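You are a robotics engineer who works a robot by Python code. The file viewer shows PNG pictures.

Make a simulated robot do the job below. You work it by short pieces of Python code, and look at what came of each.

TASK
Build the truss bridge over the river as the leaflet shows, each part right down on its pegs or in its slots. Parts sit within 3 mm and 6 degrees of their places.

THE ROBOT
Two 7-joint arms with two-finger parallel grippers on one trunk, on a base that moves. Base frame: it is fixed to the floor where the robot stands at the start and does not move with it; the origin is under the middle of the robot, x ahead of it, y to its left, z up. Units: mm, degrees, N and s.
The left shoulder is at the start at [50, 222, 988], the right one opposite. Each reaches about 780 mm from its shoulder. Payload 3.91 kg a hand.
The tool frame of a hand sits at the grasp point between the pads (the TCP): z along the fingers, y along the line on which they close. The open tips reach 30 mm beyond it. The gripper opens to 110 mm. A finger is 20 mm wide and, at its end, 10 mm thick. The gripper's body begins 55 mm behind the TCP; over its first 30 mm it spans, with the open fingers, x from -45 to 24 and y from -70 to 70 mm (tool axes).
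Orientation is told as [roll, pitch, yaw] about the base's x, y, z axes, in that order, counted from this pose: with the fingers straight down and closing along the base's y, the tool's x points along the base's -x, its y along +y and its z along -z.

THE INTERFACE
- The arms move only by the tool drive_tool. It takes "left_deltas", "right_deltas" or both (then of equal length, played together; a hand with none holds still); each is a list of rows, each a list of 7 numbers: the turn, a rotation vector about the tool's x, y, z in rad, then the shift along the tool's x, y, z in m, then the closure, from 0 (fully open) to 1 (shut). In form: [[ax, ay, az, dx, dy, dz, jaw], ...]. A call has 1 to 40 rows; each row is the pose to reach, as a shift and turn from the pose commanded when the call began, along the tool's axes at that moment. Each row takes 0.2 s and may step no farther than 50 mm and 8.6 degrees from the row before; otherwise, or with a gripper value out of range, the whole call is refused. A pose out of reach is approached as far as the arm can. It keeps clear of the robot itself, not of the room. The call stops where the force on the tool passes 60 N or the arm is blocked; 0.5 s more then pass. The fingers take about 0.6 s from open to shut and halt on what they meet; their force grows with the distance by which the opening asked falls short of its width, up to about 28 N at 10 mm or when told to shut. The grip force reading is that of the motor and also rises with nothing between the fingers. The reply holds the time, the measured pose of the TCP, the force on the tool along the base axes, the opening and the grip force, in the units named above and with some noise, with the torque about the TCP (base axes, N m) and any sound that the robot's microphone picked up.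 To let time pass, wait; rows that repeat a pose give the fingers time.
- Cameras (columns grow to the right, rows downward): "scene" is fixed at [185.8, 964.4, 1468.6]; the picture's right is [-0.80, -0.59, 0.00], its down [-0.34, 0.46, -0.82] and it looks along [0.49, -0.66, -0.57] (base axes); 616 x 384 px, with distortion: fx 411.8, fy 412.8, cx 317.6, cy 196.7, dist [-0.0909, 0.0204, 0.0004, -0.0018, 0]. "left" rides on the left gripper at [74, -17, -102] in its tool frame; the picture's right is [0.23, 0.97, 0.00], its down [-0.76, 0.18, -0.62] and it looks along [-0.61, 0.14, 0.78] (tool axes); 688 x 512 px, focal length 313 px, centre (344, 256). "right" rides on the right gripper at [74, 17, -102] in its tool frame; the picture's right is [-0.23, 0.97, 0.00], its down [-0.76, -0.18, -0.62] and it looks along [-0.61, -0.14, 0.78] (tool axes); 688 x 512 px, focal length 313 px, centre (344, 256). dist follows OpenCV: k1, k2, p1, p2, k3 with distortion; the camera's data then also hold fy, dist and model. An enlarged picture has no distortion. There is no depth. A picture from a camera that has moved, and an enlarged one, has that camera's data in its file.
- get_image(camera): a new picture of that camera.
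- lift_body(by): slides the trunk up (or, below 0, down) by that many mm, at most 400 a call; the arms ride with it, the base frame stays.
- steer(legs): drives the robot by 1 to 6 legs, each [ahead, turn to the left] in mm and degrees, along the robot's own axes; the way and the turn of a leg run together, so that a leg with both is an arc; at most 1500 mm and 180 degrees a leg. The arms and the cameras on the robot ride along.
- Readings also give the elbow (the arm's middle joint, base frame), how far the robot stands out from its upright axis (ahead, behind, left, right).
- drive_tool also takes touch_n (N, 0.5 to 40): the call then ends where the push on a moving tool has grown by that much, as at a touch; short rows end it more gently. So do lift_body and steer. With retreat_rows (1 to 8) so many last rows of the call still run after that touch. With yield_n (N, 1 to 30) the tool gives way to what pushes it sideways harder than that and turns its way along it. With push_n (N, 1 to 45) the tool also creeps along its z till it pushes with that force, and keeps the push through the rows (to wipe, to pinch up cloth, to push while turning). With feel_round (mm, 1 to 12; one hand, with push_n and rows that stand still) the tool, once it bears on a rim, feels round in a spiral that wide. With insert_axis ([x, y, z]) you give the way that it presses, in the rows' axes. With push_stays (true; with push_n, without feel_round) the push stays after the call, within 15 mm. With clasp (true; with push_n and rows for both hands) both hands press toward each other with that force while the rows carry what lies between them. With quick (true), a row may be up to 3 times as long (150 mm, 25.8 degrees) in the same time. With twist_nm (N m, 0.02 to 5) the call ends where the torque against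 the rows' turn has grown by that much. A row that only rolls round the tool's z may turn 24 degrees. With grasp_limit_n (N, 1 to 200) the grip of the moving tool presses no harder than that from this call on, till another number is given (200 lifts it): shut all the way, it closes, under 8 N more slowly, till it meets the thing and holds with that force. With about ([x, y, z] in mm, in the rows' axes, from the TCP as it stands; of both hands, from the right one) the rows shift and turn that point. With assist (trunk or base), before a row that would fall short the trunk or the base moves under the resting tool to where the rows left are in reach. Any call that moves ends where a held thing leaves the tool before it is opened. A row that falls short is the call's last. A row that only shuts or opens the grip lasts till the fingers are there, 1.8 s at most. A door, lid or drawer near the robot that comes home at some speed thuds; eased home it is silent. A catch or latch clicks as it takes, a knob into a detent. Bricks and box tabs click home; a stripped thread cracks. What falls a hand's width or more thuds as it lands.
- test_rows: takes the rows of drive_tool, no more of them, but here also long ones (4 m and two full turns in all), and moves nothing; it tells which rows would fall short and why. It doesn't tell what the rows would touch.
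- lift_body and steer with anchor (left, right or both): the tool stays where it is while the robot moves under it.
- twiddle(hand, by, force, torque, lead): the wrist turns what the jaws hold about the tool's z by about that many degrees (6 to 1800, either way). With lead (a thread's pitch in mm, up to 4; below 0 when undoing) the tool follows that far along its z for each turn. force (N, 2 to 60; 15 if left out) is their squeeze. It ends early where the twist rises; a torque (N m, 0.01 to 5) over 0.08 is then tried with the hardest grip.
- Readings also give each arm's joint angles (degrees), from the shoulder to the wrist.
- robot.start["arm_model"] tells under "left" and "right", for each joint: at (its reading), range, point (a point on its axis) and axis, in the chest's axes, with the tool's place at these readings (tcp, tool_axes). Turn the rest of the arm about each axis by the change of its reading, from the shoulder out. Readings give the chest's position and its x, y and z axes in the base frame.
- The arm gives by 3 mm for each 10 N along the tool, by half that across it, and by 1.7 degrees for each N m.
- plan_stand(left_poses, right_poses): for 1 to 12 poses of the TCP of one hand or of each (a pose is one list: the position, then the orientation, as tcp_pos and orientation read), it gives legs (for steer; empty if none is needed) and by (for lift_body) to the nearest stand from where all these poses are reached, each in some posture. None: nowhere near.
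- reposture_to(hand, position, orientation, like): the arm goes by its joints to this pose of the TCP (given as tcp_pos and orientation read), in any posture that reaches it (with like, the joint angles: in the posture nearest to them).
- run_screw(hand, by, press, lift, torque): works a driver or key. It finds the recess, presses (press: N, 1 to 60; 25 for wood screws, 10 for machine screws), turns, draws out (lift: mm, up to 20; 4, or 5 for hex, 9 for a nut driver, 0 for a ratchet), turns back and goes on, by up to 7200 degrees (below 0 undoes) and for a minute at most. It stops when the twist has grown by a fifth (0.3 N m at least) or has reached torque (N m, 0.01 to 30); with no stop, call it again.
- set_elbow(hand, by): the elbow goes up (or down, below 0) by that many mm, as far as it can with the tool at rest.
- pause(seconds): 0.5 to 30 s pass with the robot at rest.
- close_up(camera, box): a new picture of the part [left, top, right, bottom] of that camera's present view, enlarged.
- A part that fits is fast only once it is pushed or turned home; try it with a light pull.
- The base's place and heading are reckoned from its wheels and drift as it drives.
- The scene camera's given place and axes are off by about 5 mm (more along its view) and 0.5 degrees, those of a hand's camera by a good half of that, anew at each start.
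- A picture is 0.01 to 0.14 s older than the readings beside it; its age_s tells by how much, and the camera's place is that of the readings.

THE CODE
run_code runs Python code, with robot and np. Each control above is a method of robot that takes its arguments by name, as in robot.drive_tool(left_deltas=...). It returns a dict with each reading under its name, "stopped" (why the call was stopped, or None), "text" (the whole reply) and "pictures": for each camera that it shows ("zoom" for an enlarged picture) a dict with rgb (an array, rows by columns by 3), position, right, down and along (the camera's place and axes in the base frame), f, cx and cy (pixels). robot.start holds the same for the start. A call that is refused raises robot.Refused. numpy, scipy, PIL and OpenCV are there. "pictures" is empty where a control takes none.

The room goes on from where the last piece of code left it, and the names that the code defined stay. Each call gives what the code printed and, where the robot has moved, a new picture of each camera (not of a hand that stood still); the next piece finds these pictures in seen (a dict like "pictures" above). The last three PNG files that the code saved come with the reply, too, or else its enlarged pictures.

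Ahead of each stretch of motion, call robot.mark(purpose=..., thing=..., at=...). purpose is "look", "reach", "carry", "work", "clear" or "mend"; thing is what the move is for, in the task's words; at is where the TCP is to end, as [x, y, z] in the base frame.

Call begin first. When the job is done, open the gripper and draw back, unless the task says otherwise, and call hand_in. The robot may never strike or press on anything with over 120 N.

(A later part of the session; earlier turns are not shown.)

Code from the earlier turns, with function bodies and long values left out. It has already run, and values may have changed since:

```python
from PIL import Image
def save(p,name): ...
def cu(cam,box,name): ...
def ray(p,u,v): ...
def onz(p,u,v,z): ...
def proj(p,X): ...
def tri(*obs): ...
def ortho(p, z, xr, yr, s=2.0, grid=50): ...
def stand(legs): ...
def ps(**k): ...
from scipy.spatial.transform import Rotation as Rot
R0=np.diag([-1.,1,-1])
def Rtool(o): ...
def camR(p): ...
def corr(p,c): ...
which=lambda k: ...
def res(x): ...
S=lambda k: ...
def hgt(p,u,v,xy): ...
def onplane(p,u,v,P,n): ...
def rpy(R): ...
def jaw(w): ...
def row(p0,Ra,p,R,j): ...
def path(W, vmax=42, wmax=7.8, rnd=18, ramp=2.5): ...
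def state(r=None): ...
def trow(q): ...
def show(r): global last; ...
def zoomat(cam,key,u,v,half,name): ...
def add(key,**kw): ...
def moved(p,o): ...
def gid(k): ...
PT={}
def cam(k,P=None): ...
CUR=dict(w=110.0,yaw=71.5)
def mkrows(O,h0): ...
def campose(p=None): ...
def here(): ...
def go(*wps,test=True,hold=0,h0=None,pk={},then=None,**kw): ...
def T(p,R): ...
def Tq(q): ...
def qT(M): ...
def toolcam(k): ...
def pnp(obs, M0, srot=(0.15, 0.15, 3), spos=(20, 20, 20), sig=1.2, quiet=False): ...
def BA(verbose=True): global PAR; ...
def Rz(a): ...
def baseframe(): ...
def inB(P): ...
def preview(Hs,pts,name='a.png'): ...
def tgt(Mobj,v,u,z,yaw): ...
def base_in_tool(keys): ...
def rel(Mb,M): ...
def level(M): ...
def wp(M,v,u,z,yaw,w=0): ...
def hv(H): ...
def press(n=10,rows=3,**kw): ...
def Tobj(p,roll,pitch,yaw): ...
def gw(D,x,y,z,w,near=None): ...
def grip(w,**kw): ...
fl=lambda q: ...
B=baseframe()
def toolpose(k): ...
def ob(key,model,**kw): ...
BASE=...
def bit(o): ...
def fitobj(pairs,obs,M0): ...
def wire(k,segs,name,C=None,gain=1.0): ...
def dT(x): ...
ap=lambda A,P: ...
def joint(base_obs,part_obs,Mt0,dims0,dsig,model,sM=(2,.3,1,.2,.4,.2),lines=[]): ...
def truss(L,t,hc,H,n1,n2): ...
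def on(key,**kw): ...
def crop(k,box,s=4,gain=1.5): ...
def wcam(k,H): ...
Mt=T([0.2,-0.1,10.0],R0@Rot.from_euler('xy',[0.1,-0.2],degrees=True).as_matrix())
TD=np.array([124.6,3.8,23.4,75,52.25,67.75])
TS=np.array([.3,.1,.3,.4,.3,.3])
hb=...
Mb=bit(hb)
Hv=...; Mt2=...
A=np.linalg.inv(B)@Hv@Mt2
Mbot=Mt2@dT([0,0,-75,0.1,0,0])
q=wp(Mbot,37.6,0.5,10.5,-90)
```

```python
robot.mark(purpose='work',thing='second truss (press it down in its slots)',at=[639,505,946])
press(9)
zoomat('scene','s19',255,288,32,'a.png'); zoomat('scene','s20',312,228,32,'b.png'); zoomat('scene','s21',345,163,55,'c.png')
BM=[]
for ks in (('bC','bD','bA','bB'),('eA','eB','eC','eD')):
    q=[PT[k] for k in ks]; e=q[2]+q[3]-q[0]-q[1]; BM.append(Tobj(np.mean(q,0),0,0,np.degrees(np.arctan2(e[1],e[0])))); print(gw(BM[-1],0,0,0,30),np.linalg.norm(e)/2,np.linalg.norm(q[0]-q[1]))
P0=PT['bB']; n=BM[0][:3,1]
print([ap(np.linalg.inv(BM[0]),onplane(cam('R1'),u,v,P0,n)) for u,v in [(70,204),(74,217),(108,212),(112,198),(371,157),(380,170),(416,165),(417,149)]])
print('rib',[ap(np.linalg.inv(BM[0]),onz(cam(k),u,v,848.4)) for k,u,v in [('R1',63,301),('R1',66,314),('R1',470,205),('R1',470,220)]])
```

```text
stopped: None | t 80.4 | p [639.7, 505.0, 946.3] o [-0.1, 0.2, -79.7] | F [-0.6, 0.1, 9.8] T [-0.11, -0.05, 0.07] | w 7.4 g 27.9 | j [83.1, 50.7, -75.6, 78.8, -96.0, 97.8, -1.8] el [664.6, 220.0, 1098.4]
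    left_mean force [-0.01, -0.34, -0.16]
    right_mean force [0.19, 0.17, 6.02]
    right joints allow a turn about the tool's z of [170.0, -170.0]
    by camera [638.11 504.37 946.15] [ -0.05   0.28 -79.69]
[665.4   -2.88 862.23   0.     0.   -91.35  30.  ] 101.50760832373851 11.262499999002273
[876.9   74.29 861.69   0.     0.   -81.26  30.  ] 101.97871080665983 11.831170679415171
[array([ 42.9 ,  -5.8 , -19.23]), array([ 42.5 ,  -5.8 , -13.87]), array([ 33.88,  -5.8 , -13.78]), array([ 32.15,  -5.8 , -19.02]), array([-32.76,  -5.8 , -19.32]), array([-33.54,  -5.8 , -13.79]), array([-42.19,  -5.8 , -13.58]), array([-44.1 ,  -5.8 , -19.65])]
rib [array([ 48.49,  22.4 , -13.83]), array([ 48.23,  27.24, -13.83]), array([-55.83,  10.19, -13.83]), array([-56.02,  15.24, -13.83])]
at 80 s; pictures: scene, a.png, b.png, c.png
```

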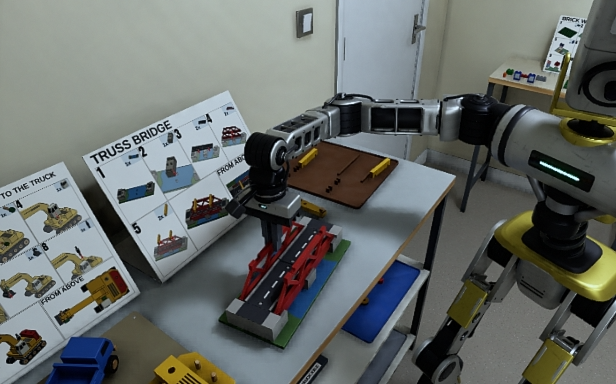

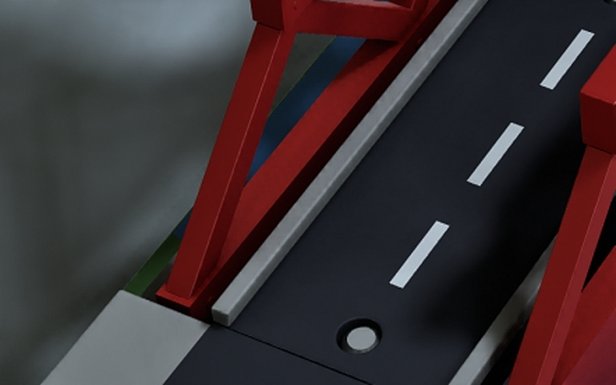

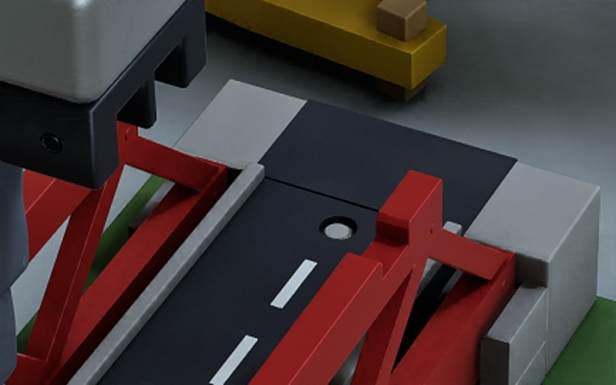

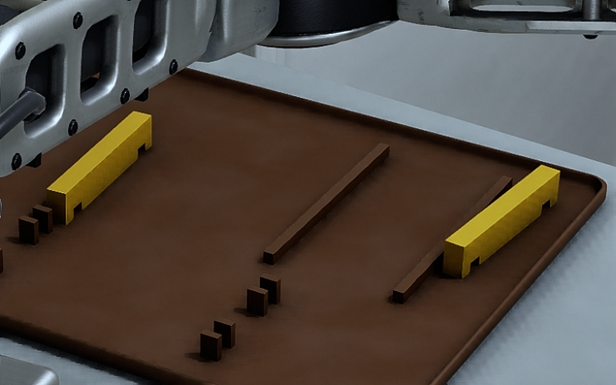

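```python
h=here()
robot.mark(purpose='clear',thing='second truss',at=[float(h[0]),float(h[1]),1003])
grip(28)
h=here()
robot.mark(purpose='reach',thing='first cross beam',at=fl(gw(BM[0],0,0,19,28)))
go((h[0],h[1],1006,h[5],28),(648,330,1000,-83.5,28),gw(BM[0],-8,0,88,28),gw(BM[0],0,0,48,28),hold=1,pk=dict(rnd=14))
zoomat('right','Ru1',335,160,180,'a.png'); zoomat('scene','s22',282,256,55,'b.png')
```

```text
stopped: None | t 81.4 | p [640.1, 505.1, 946.1] o [-0.1, 0.2, -79.7] | F [0.3, 0.6, 0.1] T [-0.01, 0.0, -0.03] | w 28.2 g 0.1 | j [83.1, 50.7, -75.6, 78.9, -96.0, 97.8, -1.8] el [664.6, 220.0, 1098.4]
    left_mean force [-0.11, -0.26, -0.4]
    right_mean force [-0.6, 0.06, 0.26]
    right joints allow a turn about the tool's z of [170.0, -170.0]
NOT MOVED right hand would fall short: row 15, 16, 17, 18 (row 15: joint 2 at its end (1 is at the shoulder); short by 28.0 mm and 1.0 degrees; another posture of the arm reaches the last pose; with assist the robot looks for a place from which the rows are in reach)
at 81 s; pictures: scene, right, a.png, b.png
```

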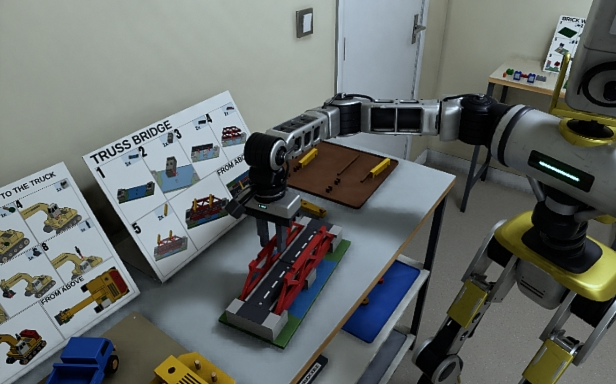

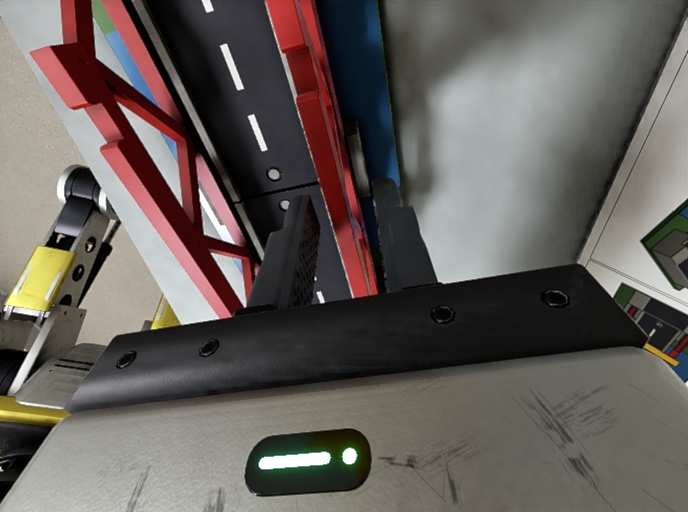

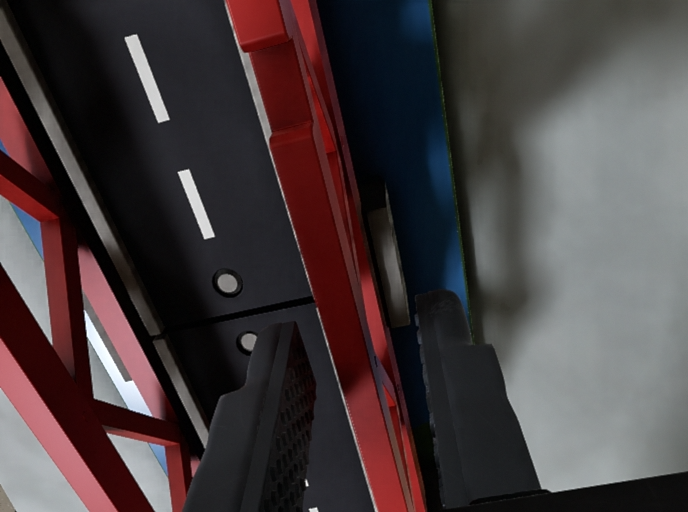

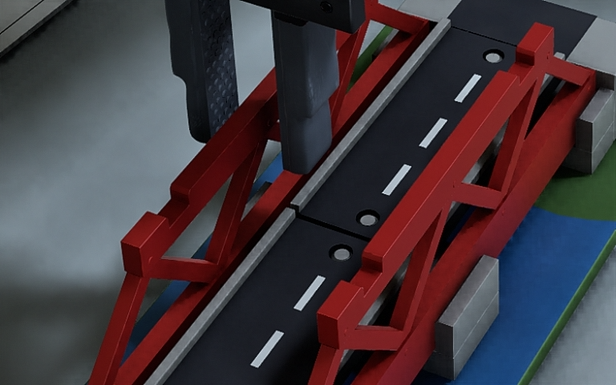

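```python
def gl(D,x,up,pitch,w,depth=10):
    # fingertips' middle at (x,0,-depth) of the part, hand leaning by pitch, raised by up
    q=qT(D@T([x,0,up-depth],Rot.from_euler('y',pitch,degrees=True).as_matrix())@T([0,0,30],R0)); q[5]+=360*np.round((CUR['yaw']-q[5])/360); return np.r_[q,w]
h=here()
for pitch in (-8,-12,-16,-20):
    W=[h,np.r_[h[0],h[1],1006,0,0,h[5],28],np.r_[648,330,1002,0,pitch*.4,-83.5,28],gl(BM[0],-8,68,pitch,28),gl(BM[0],0,30,pitch,28),gl(BM[0],0,0,pitch,28)]
    print(pitch,robot.test_rows(right_deltas=mkrows(path(W,rnd=14),h))['text'])
```

```text
-8 right hand would fall short: row 16 (row 16: joint 2 at its end (1 is at the shoulder); short by 17.0 mm and 0.0 degrees; another posture of the arm reaches the last pose; with assist the robot looks for a place from which the rows are in reach)
-12 every row is in reach
-16 every row is in reach
-20 every row is in reach
at 81 s; pictures: scene
```

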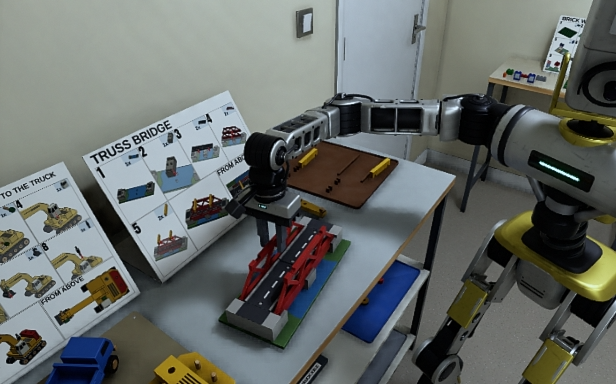

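```python
pitch=-15
robot.mark(purpose='reach',thing='first cross beam',at=fl(gl(BM[0],0,0,pitch,28,8.5)))
go((h[0],h[1],1006,h[5],28),np.r_[648,330,1002,0,pitch*.4,-83.5,28],gl(BM[0],-8,68,pitch,28),gl(BM[0],0,30,pitch,28),hold=1,pk=dict(rnd=14))
zoomat('right','Ru1',335,170,150,'a.png'); zoomat('scene','s22',290,250,55,'b.png')
```

```text
18 rows stopped: None | t 85.3 | p [669.6, 4.2, 906.6] o [-0.1, -15.2, -91.2] | F [-0.1, -0.4, -0.1] T [-0.01, -0.01, -0.01] | w 28.2 g 0.0 | j [76.5, 142.3, -93.6, 130.2, -96.9, 87.3, -28.7] el [509.5, -173.4, 1170.5]
    right joints allow a turn about the tool's z of [200.0, -140.0]
    by camera [669.53   4.12 906.54] [  0.11 -14.98 -91.15]
at 85 s; pictures: scene, right, a.png, b.png
```

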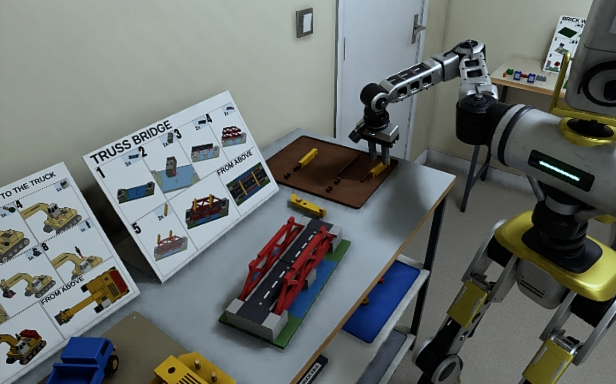

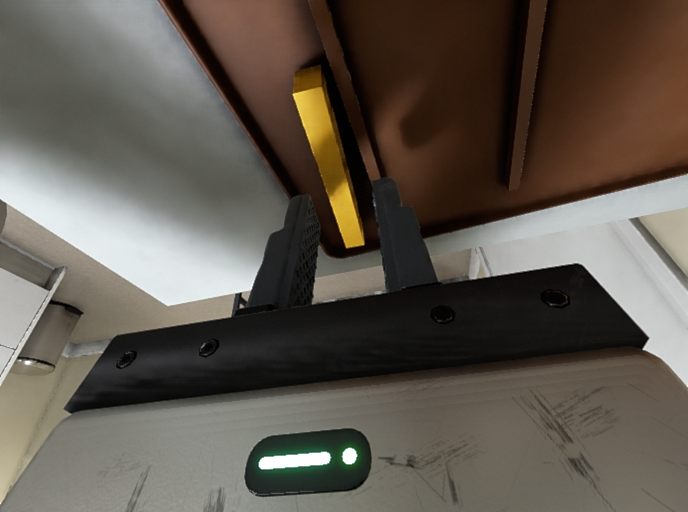

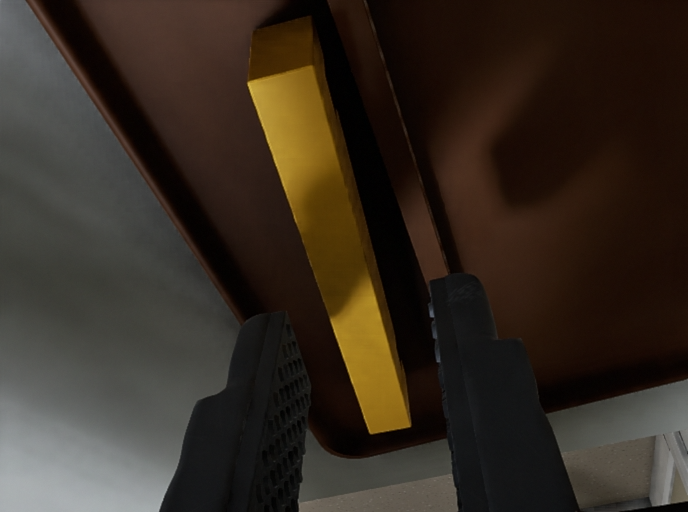

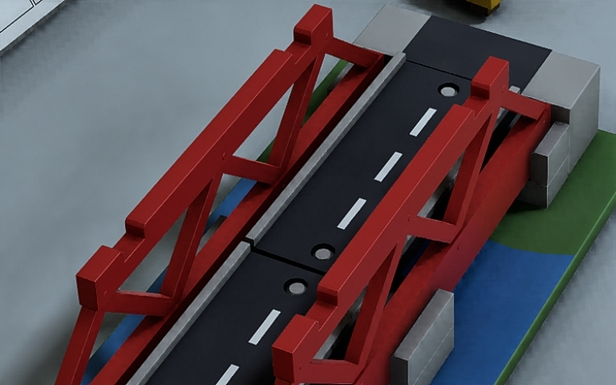

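```python
BEAM=dict(nl=(-50.9,-5.8,0),nr=(-50.9,5.8,0),fl=(50.9,-5.8,0),fr=(50.9,5.8,0),bl=(-50.9,-5.8,-19.6),br=(-50.9,5.8,-19.6))
H=Tq(here())
Mk=pnp(ob('Ru1',BEAM,nl=(247,82),nr=(313,65),fl=(369,434),fr=(411,427),bl=(253,30),br=(311,16)),np.linalg.inv(H)@BM[0],srot=(.15,.15,.6),spos=(2,2,1.5))
D=H@Mk; g=gl(D,0,0,pitch,28,8.5); print(g,gl(BM[0],0,0,pitch,28,8.5))
zoomat('scene','s23',272,272,32,'b.png'); zoomat('scene','s24',308,228,32,'c.png')
if np.linalg.norm(g[:3]-gl(BM[0],0,0,pitch,28,8.5)[:3])<4:
    robot.mark(purpose='reach',thing='first cross beam',at=fl(g))
    go(g+[0,0,16,0,0,0,0],g,hold=1,then=0,pk=dict(vmax=10,ramp=1.5,rnd=3))
    zoomat('right','Rv1',335,190,150,'a.png')
```

```text
pnp dx [ 2.32  0.15 -0.74  0.01  0.02 -0.08] sd [0.25 0.14 0.47 0.15 0.14 0.15] res px [ 0.5 -0.4 -0.4  0.1  0.9  0.3 -0.9  0.2 -0.8  0.8  0.6 -0.9]
[665.69   2.55 881.97   0.01 -14.98 -91.43  28.  ] [665.58   4.89 882.71   0.   -15.   -91.35  28.  ]
7 rows stopped: None | t 87.1 | p [666.3, 2.8, 881.8] o [0.4, -14.9, -91.2] | F [0.3, 0.0, 0.0] T [0.02, 0.02, -0.01] | w 11.1 g 27.9 | j [76.6, 141.7, -99.2, 130.5, -100.9, 82.9, -27.0] el [514.1, -173.6, 1164.4]
    left_mean force [-0.37, -0.17, 0.19]
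    right_mean force [-0.26, -0.16, 0.93]
    right joints allow a turn about the tool's z of [200.0, -140.0]
    by camera [665.42   2.88 883.18] [  0.56 -14.79 -91.28]
at 87 s; pictures: scene, right, b.png, c.png, a.png
```

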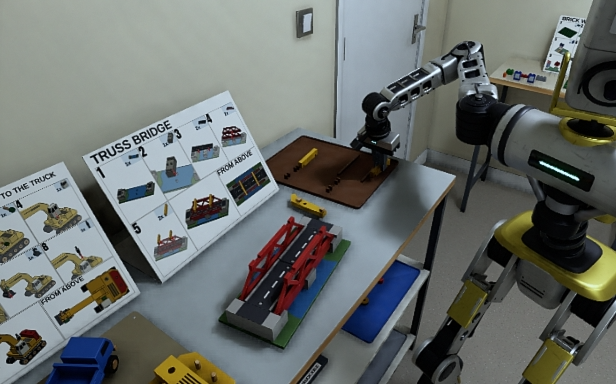

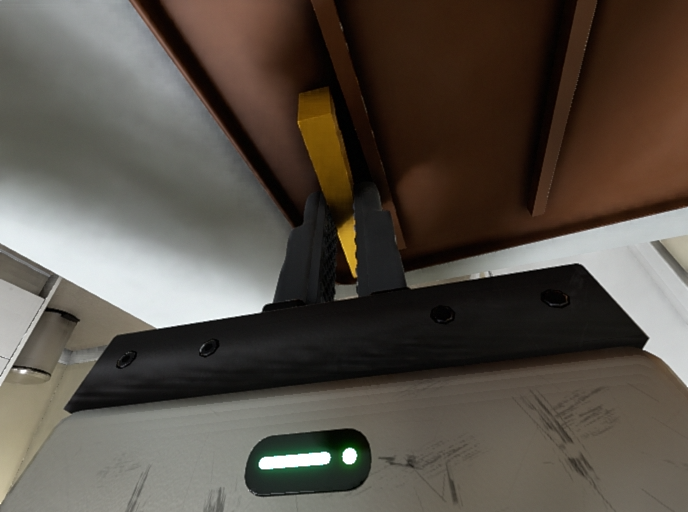

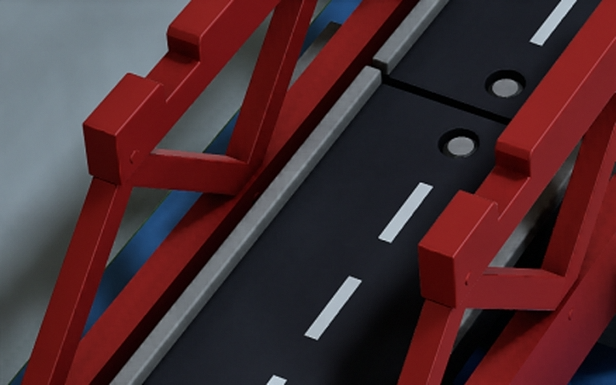

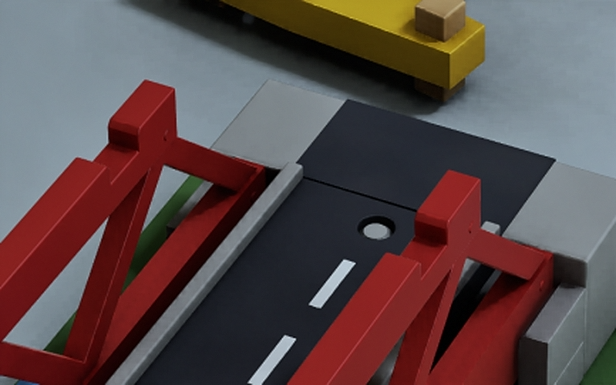

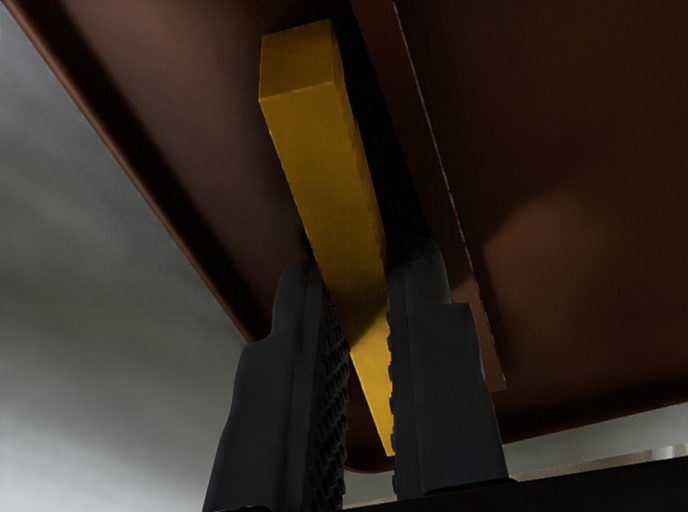

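```python
H=Tq(here()); M0=np.linalg.inv(H)@D; M0=T(M0[:3,3],R0@Rot.from_euler('y',14.85,degrees=True).as_matrix())
Mm=pnp(ob('Rv1',BEAM,nl=(258,100),nr=(333,81),bl=(262,36),br=(331,19),fl=(388,457)),M0,srot=(.3,.2,.3),spos=(1.5,1,1))
zb=B[2,3]
print('pegs',inB(onz(cam('s23'),461,146,zb+34.2)),inB(onz(cam('s23'),506,88,zb+34.2)),inB(onz(cam('s24'),377,231,zb+34.2)))
for k,u,v in [('s23',83,121),('s23',114,135),('s24',147,79),('s24',175,88),('s23',418,244),('s23',453,258),('s24',449,169),('s24',480,179)]: print(inB(onz(cam(k),u,v,zb+86.9)))
h=here(); q=wp(Mm,0,60,87+19.6+11,180); print(q)
robot.mark(purpose='carry',thing='first cross beam',at=fl(wp(Mm,0,60,95,180)))
go(h+[0,4,50,0,0,0,0],np.r_[640,270,1012,0,-15,-128,0],q+[1,-6,25,0,0,0,0],q,hold=1,pk=dict(rnd=14))
zoomat('right','Rw1',335,190,150,'a.png'); zoomat('right','Rw2',440,190,215,'b.png'); zoomat('scene','s25',270,268,40,'c.png')
```

```text
pnp dx [-0.23  0.04  0.39  0.02 -0.01 -0.04] sd [0.27 0.16 0.47 0.26 0.17 0.16] res px [ 0.  -0.3  0.2  0.4  0.6  0.2 -0.8 -0.2  0.1 -0.1]
pegs [ 0.72  9.71 34.2 ] [  0.56 -10.14  34.2 ] [  -0.12 -115.97   34.2 ]
[42.36 82.31 86.9 ]
[34.73 83.   86.9 ]
[ 41.65 -84.18  86.9 ]
[ 34.37 -83.92  86.9 ]
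[-33.21  83.14  86.9 ]
[-40.94  83.49  86.9 ]
[-33.47 -83.7   86.9 ]
[-41.03 -83.42  86.9 ]
[ 597.51  559.24  987.79   -0.02  -14.84 -169.53    0.  ]
19 rows stopped: None | t 91.2 | p [602.0, 559.9, 986.3] o [-0.2, -15.2, -169.7] | F [-0.1, -0.7, -0.4] T [-0.04, -0.02, -0.01] | w 11.1 g 28.1 | j [90.7, 36.1, -78.9, 54.0, -81.1, 102.1, 81.4] el [625.0, 284.6, 1124.8]
    right joints allow a turn about the tool's z of [90.0, -250.0]
    by camera [598.04 561.07 987.37] [  -0.15  -15.24 -169.75]
at 91 s; pictures: scene, right, a.png, b.png, c.png
```

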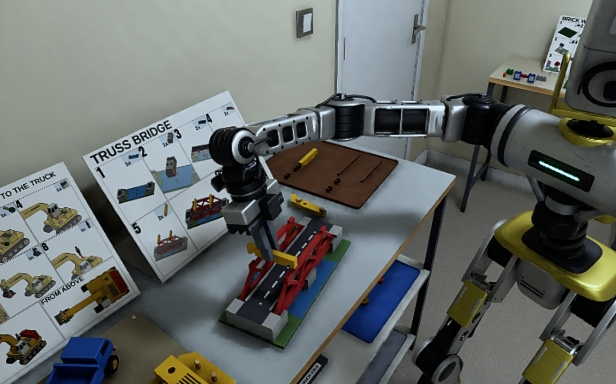

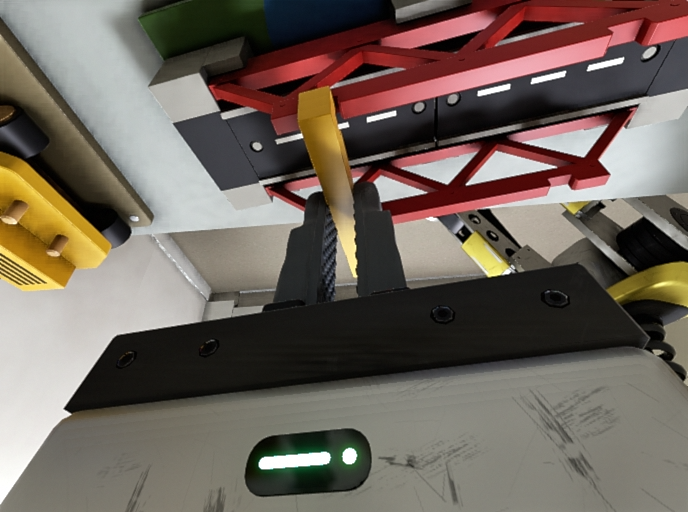

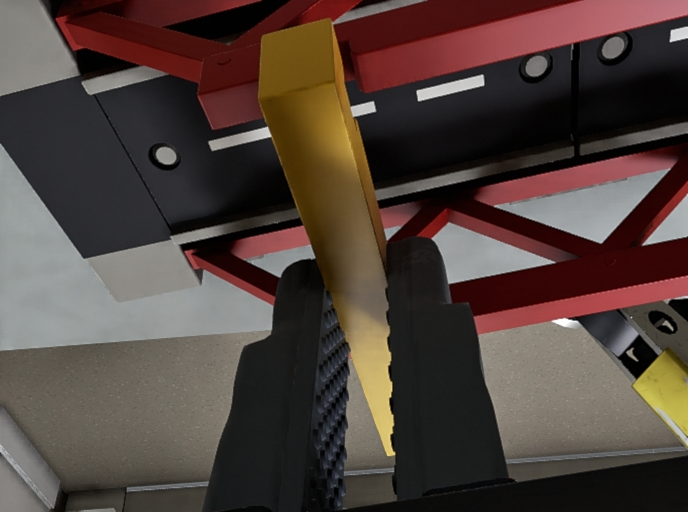

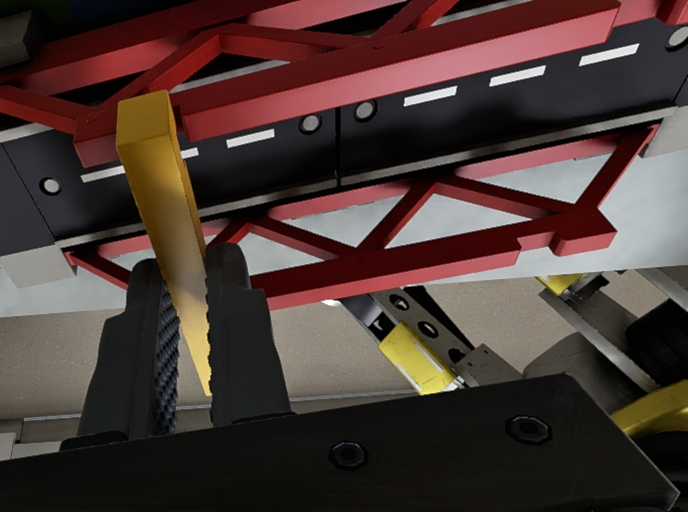

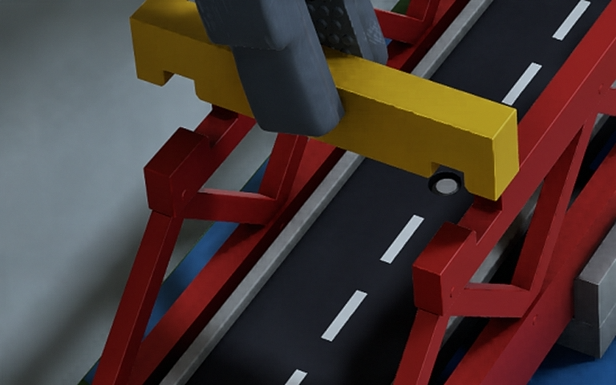

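```python
BASE.update(FCo=(41.7,83.1,86.9),FCi=(34.1,83.1,86.9),NCi=(-33.85,83.7,86.9),NCo=(-41.45,83.7,86.9),FAo=(41.75,-83.5,86.9),FAi=(34.15,-83.5,86.9),NAi=(-33.55,-83.0,86.9),NAo=(-41.15,-83.0,86.9))
def beam(L,t,H): return dict(nl=(-L,-t,0),nr=(-L,t,0),fl=(L,-t,0),fr=(L,t,0),bl=(-L,-t,-H),br=(-L,t,-H),gl=(L,-t,-H),gr=(L,t,-H))
hb=ob('Rw1',BASE,pegC=(165,157),ppC=(537,67),ppA=(615,48),c5=(171,238),c4=(84,259),c1=(118,303),c7=(80,78),FCo=(198,96),FCi=(213,130))+ob('Rw2',BASE,NAi=(617,232),NAo=(607,247))
Mb=bit(hb); print('hand only',rel(Mb,Mm))
Hv,Mm2=joint(hb+ob('s25',BASE,FCo=(143,167),FCi=(168,178),NCi=(413,261),NCo=(441,274),ppC=(446,186)),
  on('Rw1',nl=(258,100),nr=(333,81),bl=(262,36),br=(331,19),fl=(388,457))+on('s25',nl=(130,17),bl=(136,77),fl=(494,140),fr=(517,108),gl=(496,202),gr=(519,170)),
  Mm,np.array([50.9,5.8,19.6]),np.array([.3,.1,.3]),beam,sM=(1,.3,1,.3,.3,.2))
```

```text
pnp dx [-0.11  1.11  0.36  0.1  -0.09 -0.07] sd [0.25 0.14 0.3  0.1  0.12 0.09] res px [ 0.5 -0.5 -1.3  0.5 -2.1  1.   2.6  1.2 -0.5  0.5 -0.7 -0.2  1.5 -2.9 -0.7 -0.2 -0.3  0.8  1.  -1.   1.2  0.7]
hand only [  2.78  59.95 116.23  -0.05  -0.47 179.84]
res [ 0.5 -0.4 -1.   0.4 -1.7  0.8  2.1  0.9 -0.1  0.4 -0.3 -0.2  1.4 -2.2 -0.4 -0.3 -0.1  0.5  0.7 -0.9  0.9  0.4 -0.  -0.3  1.  -1.6 -0.9  2.5 -0.7  0.2  0.2
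  0.  -0.1 -0.1  0.3  0.4  0.1 -0.1 -0.5 -0.4 -0.4 -0.3 -0.8  0.1  0.6  0.3 -0.3 -0.3  0.1  0.5  0.5 -0.7  0.6 -0.   0.4  0.9  0.3 -0.8 -0.5 -0.2 -0.5  0.1
  0.5 -0.2  0.5 -0.4  0.4 -0.1  0.4  0.1  0.3  0.5 -0.7  0.1 -0.1]
part in base [  3.29  59.94 116.8   -0.11  -0.3  179.73] sd [0.17 0.19 0.25 0.28 0.19 0.15] 
in hand [-0.47  0.02  0.46 -0.05  0.14 -0.09] dims [50.7   5.81 19.58] tool [ 600.45  559.69  986.48   -0.08  -15.28 -169.7 ]
at 91 s; pictures: none, as the robot has not moved
```

```python
q=wp(Mm2,0.4,60.1,93.3,179.75); print(q)
robot.mark(purpose='carry',thing='first cross beam',at=fl(q))
r=go(wp(Mm2,0.4,60.1,111,179.75),q,h0=hv(Hv),pk=dict(vmax=3.5,rnd=1,ramp=1.5),hold=1,touch_n=4)
zoomat('scene','s26',270,268,40,'c.png')
```

```text
[ 597.46  559.35  963.02    0.03  -14.98 -169.71    0.  ]
10 rows stopped: None | t 93.4 | p [596.4, 559.6, 964.6] o [0.4, -14.9, -169.7] | F [1.3, -0.4, 2.4] T [0.03, -0.06, 0.02] | w 11.1 g 27.9 | j [88.4, 36.4, -79.4, 55.5, -81.7, 99.9, 81.9] el [624.9, 283.2, 1113.4]
    right joints allow a turn about the tool's z of [90.0, -250.0]
    by camera [595.13 558.86 964.69] [   0.21  -14.8  -169.77]
at 93 s; pictures: scene, right, c.png
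```

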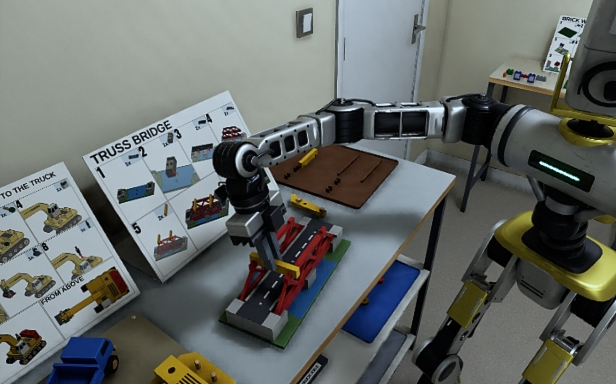

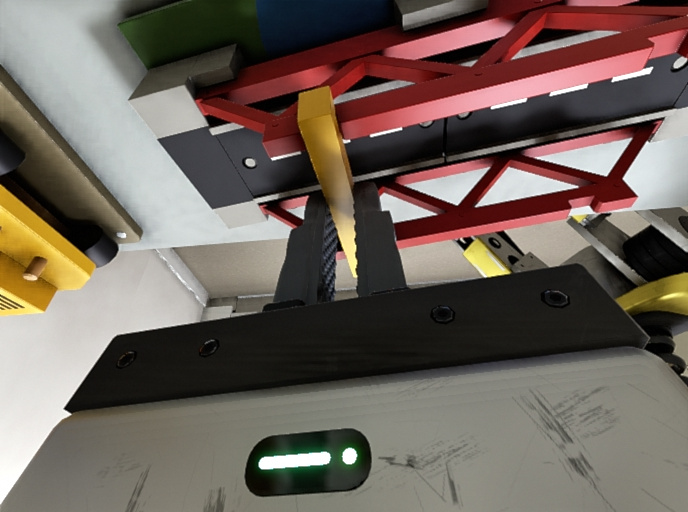

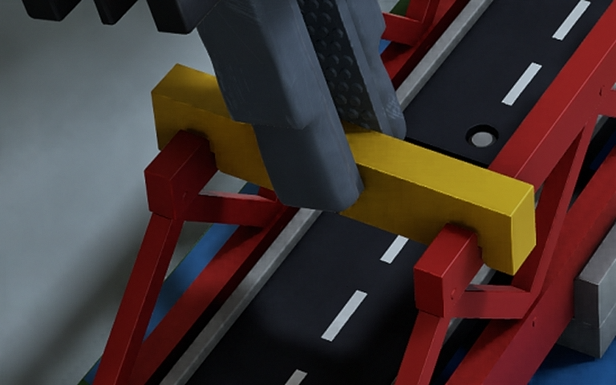

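```python
robot.mark(purpose='work',thing='first cross beam (press it down in its notches)',at=[596,559.3,964.5])
ax=[float(v) for v in Rtool(here()[3:6]).T@[0,0,-1]]
try: press(8,insert_axis=ax)
except robot.Refused as e:
    print('refused',e); go(here()+[0,0,-1.8,0,0,0,0],pk=dict(vmax=1,ramp=1),hold=2,touch_n=6)
zoomat('scene','s27',270,268,40,'c.png')
print([inB(onplane(cam('s26'),u,v,ap(B,(0,65.3,0)),B[:3,1])) for u,v in [(151,92),(511,216),(513,276)]])
```

```text
stopped: None | t 94.2 | p [596.1, 559.4, 964.6] o [0.0, -14.9, -169.5] | F [0.1, -0.2, 6.7] T [0.0, -0.03, -0.03] | w 11.1 g 27.8 | j [88.3, 36.6, -79.3, 55.8, -81.7, 99.6, 82.0] el [625.6, 284.3, 1114.4]
    left_mean force [0.08, 0.0, -0.33]
    right_mean force [0.44, 1.08, 6.02]
    right joints allow a turn about the tool's z of [90.0, -250.0]
    by camera [594.79 560.18 965.22] [   0.03  -14.72 -169.64]
[array([50.69, 65.3 , 93.79]), array([-50.44,  65.3 ,  93.96]), array([-50.28,  65.3 ,  74.  ])]
at 94 s; pictures: scene, c.png
```

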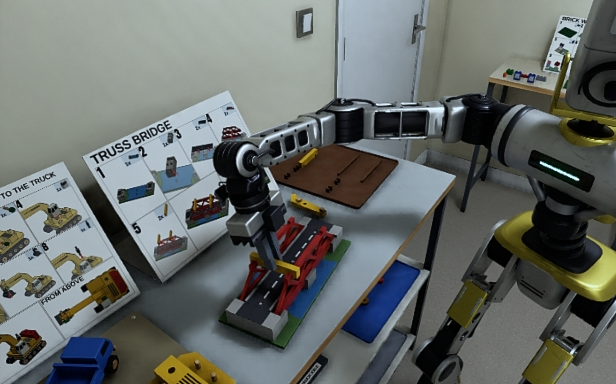

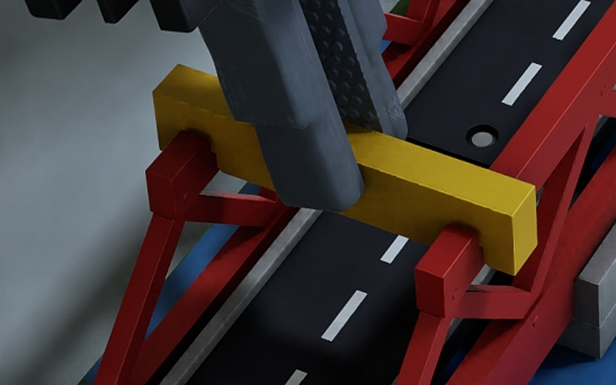

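```python
h=here()
robot.mark(purpose='clear',thing='first cross beam',at=[float(h[0]),float(h[1]),1010])
grip(28)
h=here()
robot.mark(purpose='reach',thing='second cross beam',at=fl(gl(BM[1],0,0,0,28,11)))
go(h+[3,0,50,0,0,0,0],np.r_[735,320,1003,0,-7,-125,28],gl(BM[1],-8,68,0,28),gl(BM[1],0,30,0,28),hold=1,pk=dict(rnd=14))
zoomat('right','Rx1',335,170,150,'a.png'); zoomat('scene','s28',308,228,32,'b.png'); zoomat('scene','s29',270,268,40,'c.png')
```

```text
stopped: None | t 95.2 | p [596.2, 559.2, 964.6] o [0.0, -14.9, -169.5] | F [-0.9, -0.1, -0.4] T [-0.02, -0.01, -0.01] | w 27.7 g 0.0 | j [88.3, 36.7, -79.3, 56.0, -81.7, 99.7, 82.1] el [625.6, 283.4, 1113.6]
    left_mean force [0.33, -0.25, -0.33]
    right_mean force [0.77, 0.04, 0.06]
    right joints allow a turn about the tool's z of [90.0, -250.0]
19 rows stopped: None | t 99.2 | p [877.1, 73.4, 906.5] o [-0.3, -0.1, -81.3] | F [-0.6, 0.4, -0.5] T [0.01, -0.02, 0.02] | w 27.7 g 0.2 | j [88.5, 111.4, -93.5, 76.0, -88.3, 85.8, -62.7] el [630.5, -80.7, 1120.9]
    right joints allow a turn about the tool's z of [230.0, -110.0]
    by camera [875.94  72.36 905.95] [ -0.26  -0.05 -81.27]
at 99 s; pictures: scene, right, a.png, b.png, c.png
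```

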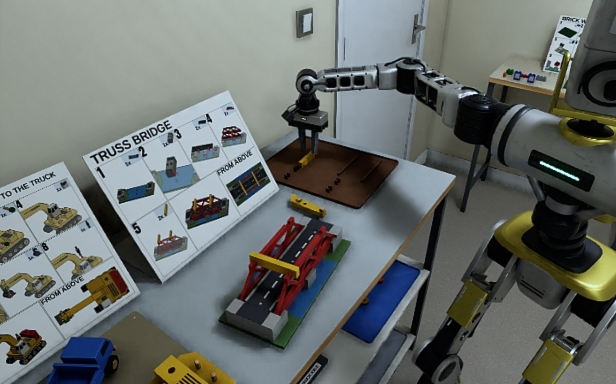

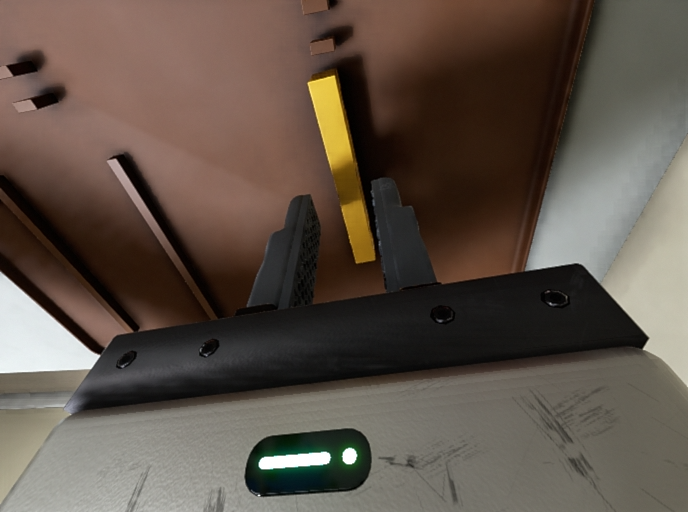

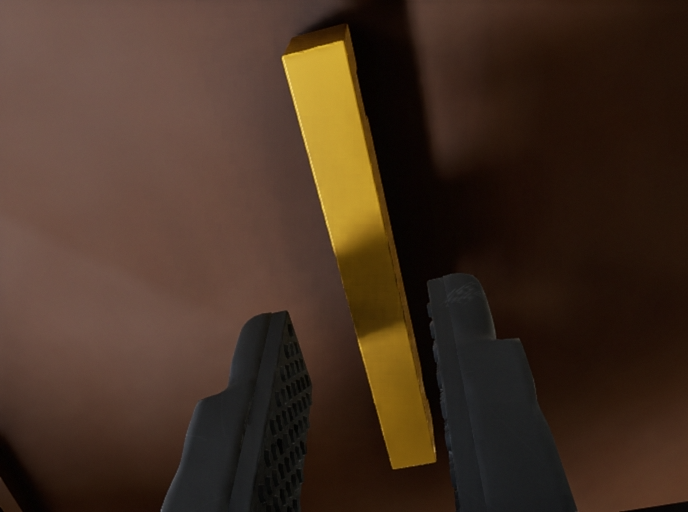

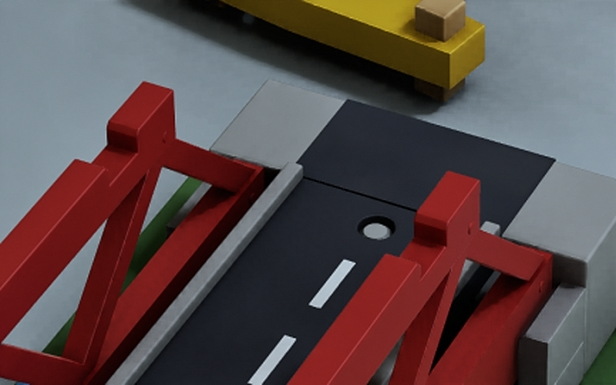

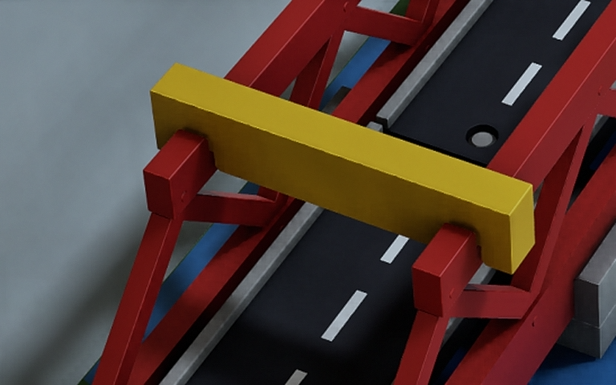

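```python
H=Tq(here())
Mk=pnp(ob('Rx1',BEAM,nl=(282,57),nr=(345,39),fl=(392,469),fr=(435,462),bl=(291,38),br=(347,24)),np.linalg.inv(H)@BM[1],srot=(.15,.15,.6),spos=(2,2,1.5))
D=H@Mk; g=gl(D,0,0,0,28,11); print(g,gl(BM[1],0,0,0,28,11))
print([inB(onz(cam('s28'),u,v,zb+86.9))+[0,.55,0] for u,v in [(145,81),(173,90),(448,171),(479,181)]])
if np.linalg.norm(g[:3]-gl(BM[1],0,0,0,28,11)[:3])<4:
    robot.mark(purpose='reach',thing='second cross beam',at=fl(g))
    go(g,hold=1,then=0,pk=dict(vmax=10,ramp=1.5))
    zoomat('right','Ry1',335,190,150,'a.png')
```

```text
pnp dx [-0.13  0.73 -0.93 -0.03  0.02 -0.08] sd [0.13 0.13 0.44 0.15 0.14 0.14] res px [ 0.6 -1.  -1.4  1.2  0.4  0.4 -0.2  0.2  1.  -0.1 -0.3 -0.5]
[877.61  74.52 879.76  -0.03   0.02 -81.34  28.  ] [876.9   74.29 880.69   0.     0.   -81.26  28.  ]
[array([ 41.7 , -82.78,  86.9 ]), array([ 34.42, -82.52,  86.9 ]), array([-33.56, -82.42,  86.9 ]), array([-41.12, -82.14,  86.9 ])]
7 rows stopped: None | t 101.0 | p [878.3, 75.4, 880.4] o [0.1, 0.0, -81.4] | F [0.4, 1.1, 0.4] T [0.0, -0.02, 0.01] | w 10.9 g 27.9 | j [87.9, 110.6, -98.3, 75.5, -86.7, 80.2, -62.7] el [634.2, -76.1, 1118.2]
    left_mean force [-0.28, 0.05, 0.1]
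    right_mean force [0.15, 0.27, 0.09]
    right joints allow a turn about the tool's z of [230.0, -110.0]
    by camera [875.93  74.97 881.01] [  0.08   0.13 -81.38]
at 101 s; pictures: scene, right, a.png
```

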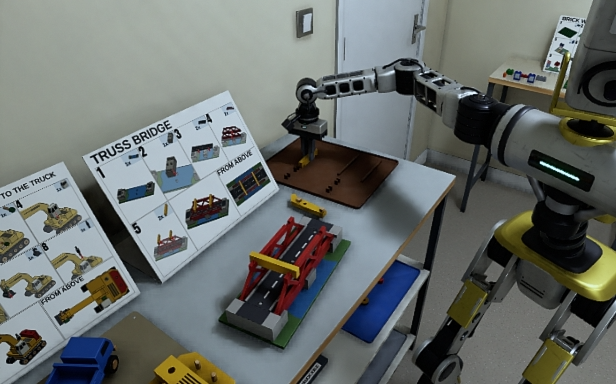

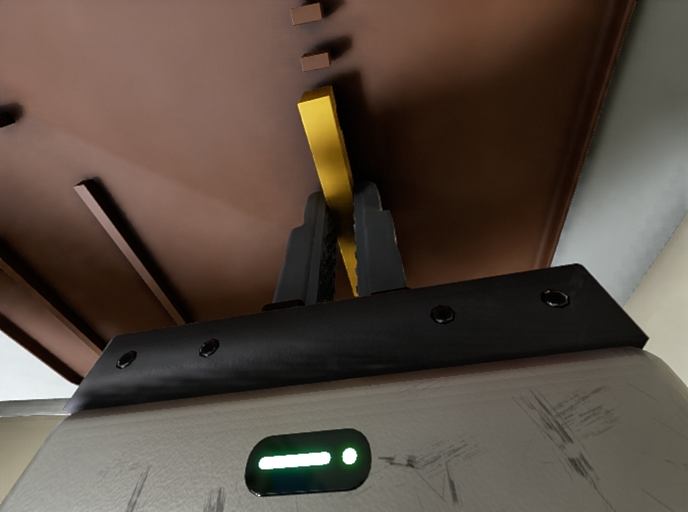

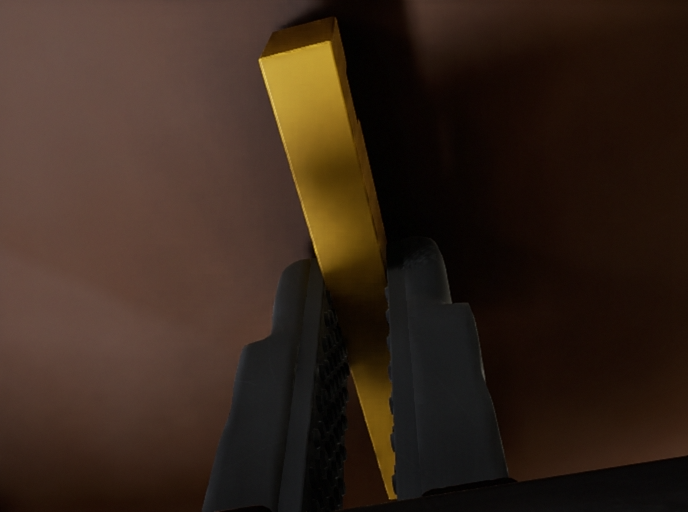

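```python
for k in ('FCo','FCi','FAo','FAi','NCo','NCi','NAo','NAi'): BASE[k]=np.array(BASE[k])+[0,0.7,0]
H=Tq(here()); M0=np.linalg.inv(H)@D; M0=T(M0[:3,3],R0)
Mm=pnp(ob('Ry1',BEAM,nl=(259,59),nr=(331,40),bl=(272,32),br=(335,16),fl=(390,499)),M0,srot=(.3,.2,.3),spos=(1.5,1,1))
h=here(); q=wp(Mm,0,-59.2,87+19.6+11,180); print(q)
robot.mark(purpose='carry',thing='second cross beam',at=fl(wp(Mm,0,-59.2,94.5,180)))
go(h+[0,0,55,0,0,0,0],np.r_[730,275,1008,0,0,-130,0],q+[5,-7,24,0,0,0,0],q,hold=1,pk=dict(rnd=14))
zoomat('right','Rz1',335,170,170,'a.png'); zoomat('right','Rz2',175,165,175,'b.png'); zoomat('scene','s30',305,235,40,'c.png')
```

```text
pnp dx [-0.19 -0.6   0.32 -0.06  0.04  0.06] sd [0.13 0.15 0.46 0.27 0.18 0.15] res px [ 0.5 -0.6 -0.7  0.3  0.5  0.2 -0.1 -0.   0.   0.1]
[ 611.91  440.79  986.8     0.06   -0.04 -169.64    0.  ]
17 rows stopped: None | t 104.5 | p [613.9, 439.4, 986.2] o [0.0, -0.1, -169.6] | F [-1.1, -0.9, -0.6] T [-0.01, 0.0, -0.01] | w 10.9 g 28.3 | j [88.8, 61.9, -77.4, 98.6, -88.7, 101.6, 97.8] el [683.6, 164.5, 1116.9]
    right joints allow a turn about the tool's z of [70.0, -270.0]
    by camera [611.78 439.07 985.79] [   0.1    -0.02 -169.71]
at 105 s; pictures: scene, right, a.png, b.png, c.png
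```

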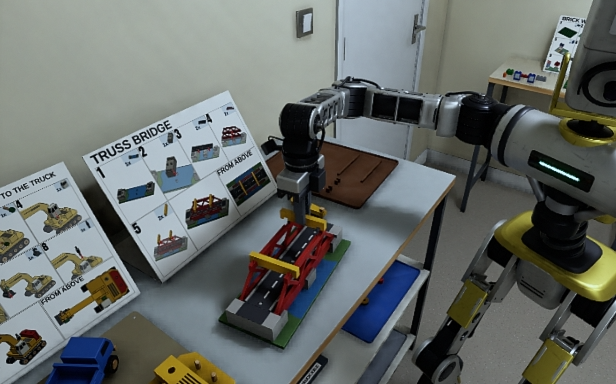

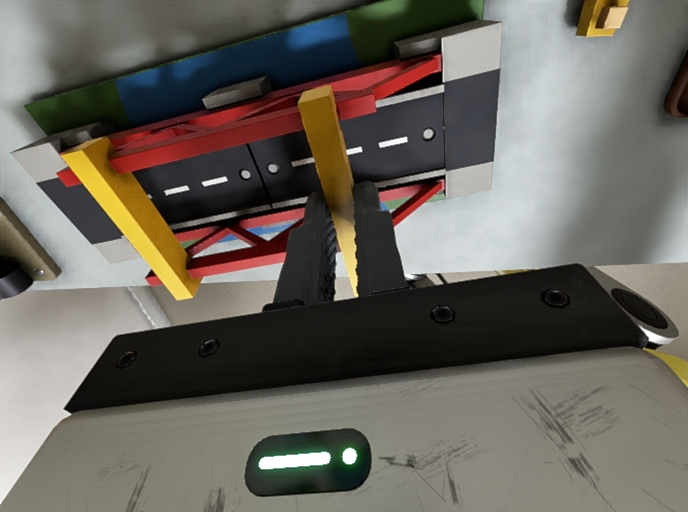

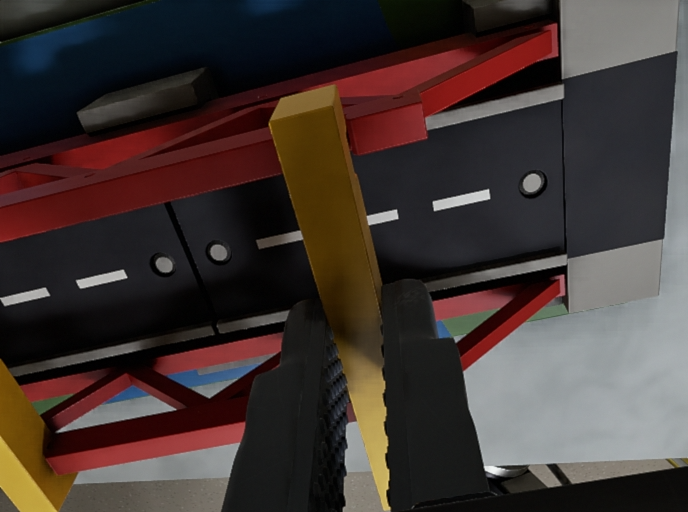

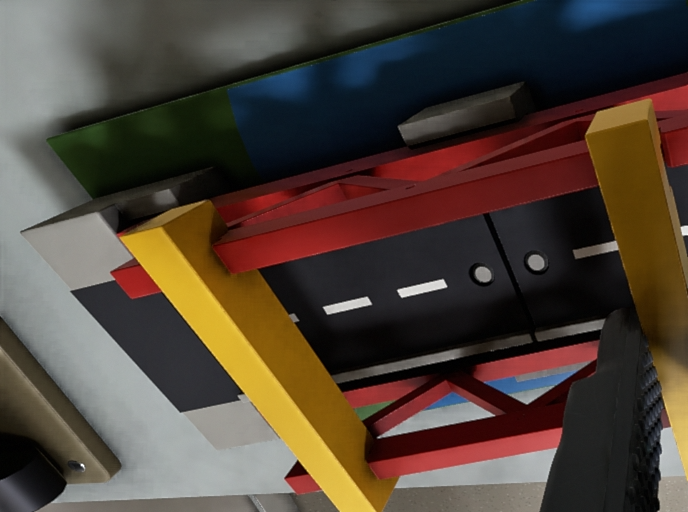

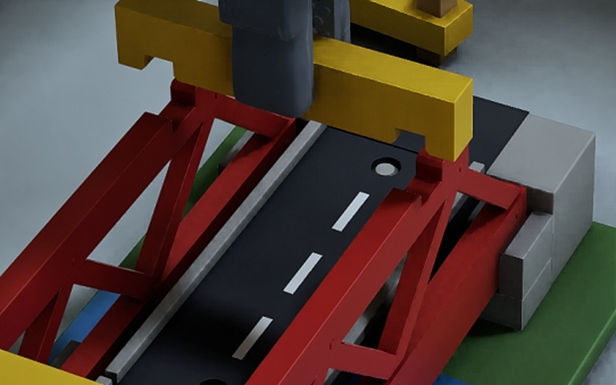

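```python
hb=ob('Rz1',BASE,pegA=(532.5,183.5),ppC=(164,265),ppA=(218.5,252.5),a7=(563,79),a6=(677,51),a5=(567,257),a4=(663,239),a2=(569,313),FAo=(423,103),FAi=(427,139))+ob('Rz2',BASE,FCo=(111,273),FCi=(131,299),NCi=(285,479),NCo=(297,495),c6=(71,290),c4=(182,412))
Mb=bit(hb); print('hand only',rel(Mb,Mm))
Hv,Mm2=joint(hb+ob('s30',BASE,pegA=(386.5,169),a1=(595,134),a2=(553,193),a4=(529,112)),
  on('Rz1',nl=(269,123),nr=(333,106),bl=(280,98),br=(336,85))+on('s30',nl=(114,5),bl=(119,63),fl=(455,102),fr=(473,79),gl=(455,162),gr=(472,137)),
  Mm,np.array([50.8,5.8,19.6]),np.array([.2,.1,.2]),beam,sM=(.6,.3,.7,.3,.2,.2))
C=wcam('Rz1',Hv); print([inB(onz(C,u,v,zb+86.9)) for u,v in [(423,103),(427,139),(358,120),(362,154)]])
```

```text
pnp dx [ 0.7  -0.18 -0.56  0.15 -0.16 -0.09] sd [0.17 0.13 0.22 0.09 0.12 0.06] res px [-0.  -0.4  0.9  0.5  0.9  0.7 -1.   1.   0.5 -0.7  0.3  1.5  1.2 -0.5  0.7 -0.1 -1.6 -0.1 -0.  -0.1 -0.7 -0.7  1.2 -0.9 -1.6 -0.5 -0.2 -0.7  0.8  1.1 -0.5
  0.6]
hand only [   0.35  -60.4   117.52    0.15   -0.18 -179.92]
res [-0.1 -0.3  0.7  0.4  0.6  0.6 -0.8  0.8  0.3 -0.5  0.2  1.1  0.9 -0.4  0.5 -0.  -1.4  0.1 -0.2  0.1 -0.5 -0.5  1.  -0.6 -1.2 -0.4 -0.1 -0.6  0.7  0.8 -0.3
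  0.4 -0.8  0.4 -0.2 -1.4  0.7  0.5 -0.1 -0.   0.1 -0.6 -0.6  0.1  0.4  0.6  0.  -0.3  0.2  0.1 -0.5 -0.  -0.1  0.7  0.3 -0.5 -0.2  0.1  0.7  0.1 -0.2 -0.5
 -0.7 -1.1 -1.5 -0.6 -0.5  0.2  0.8 -0.2  0.  -0.1  0.2 -0.2  0.1  0.3  0.1 -0.3 -0.6  0.1 -0. ]
part in base [   0.68  -60.5   118.08    0.08   -0.19 -179.95] sd [0.19 0.24 0.36 0.29 0.18 0.17] 
in hand [-0.3   0.05  0.56 -0.05  0.01 -0.03] dims [50.69  5.81 19.6 ] tool [ 612.57  439.69  986.72    0.18   -0.24 -169.57]
[array([ 41.69, -83.18,  86.9 ]), array([ 34.15, -82.85,  86.9 ]), array([ 41.53, -68.45,  86.9 ]), array([ 34.29, -67.71,  86.9 ])]
at 105 s; pictures: none, as the robot has not moved
```

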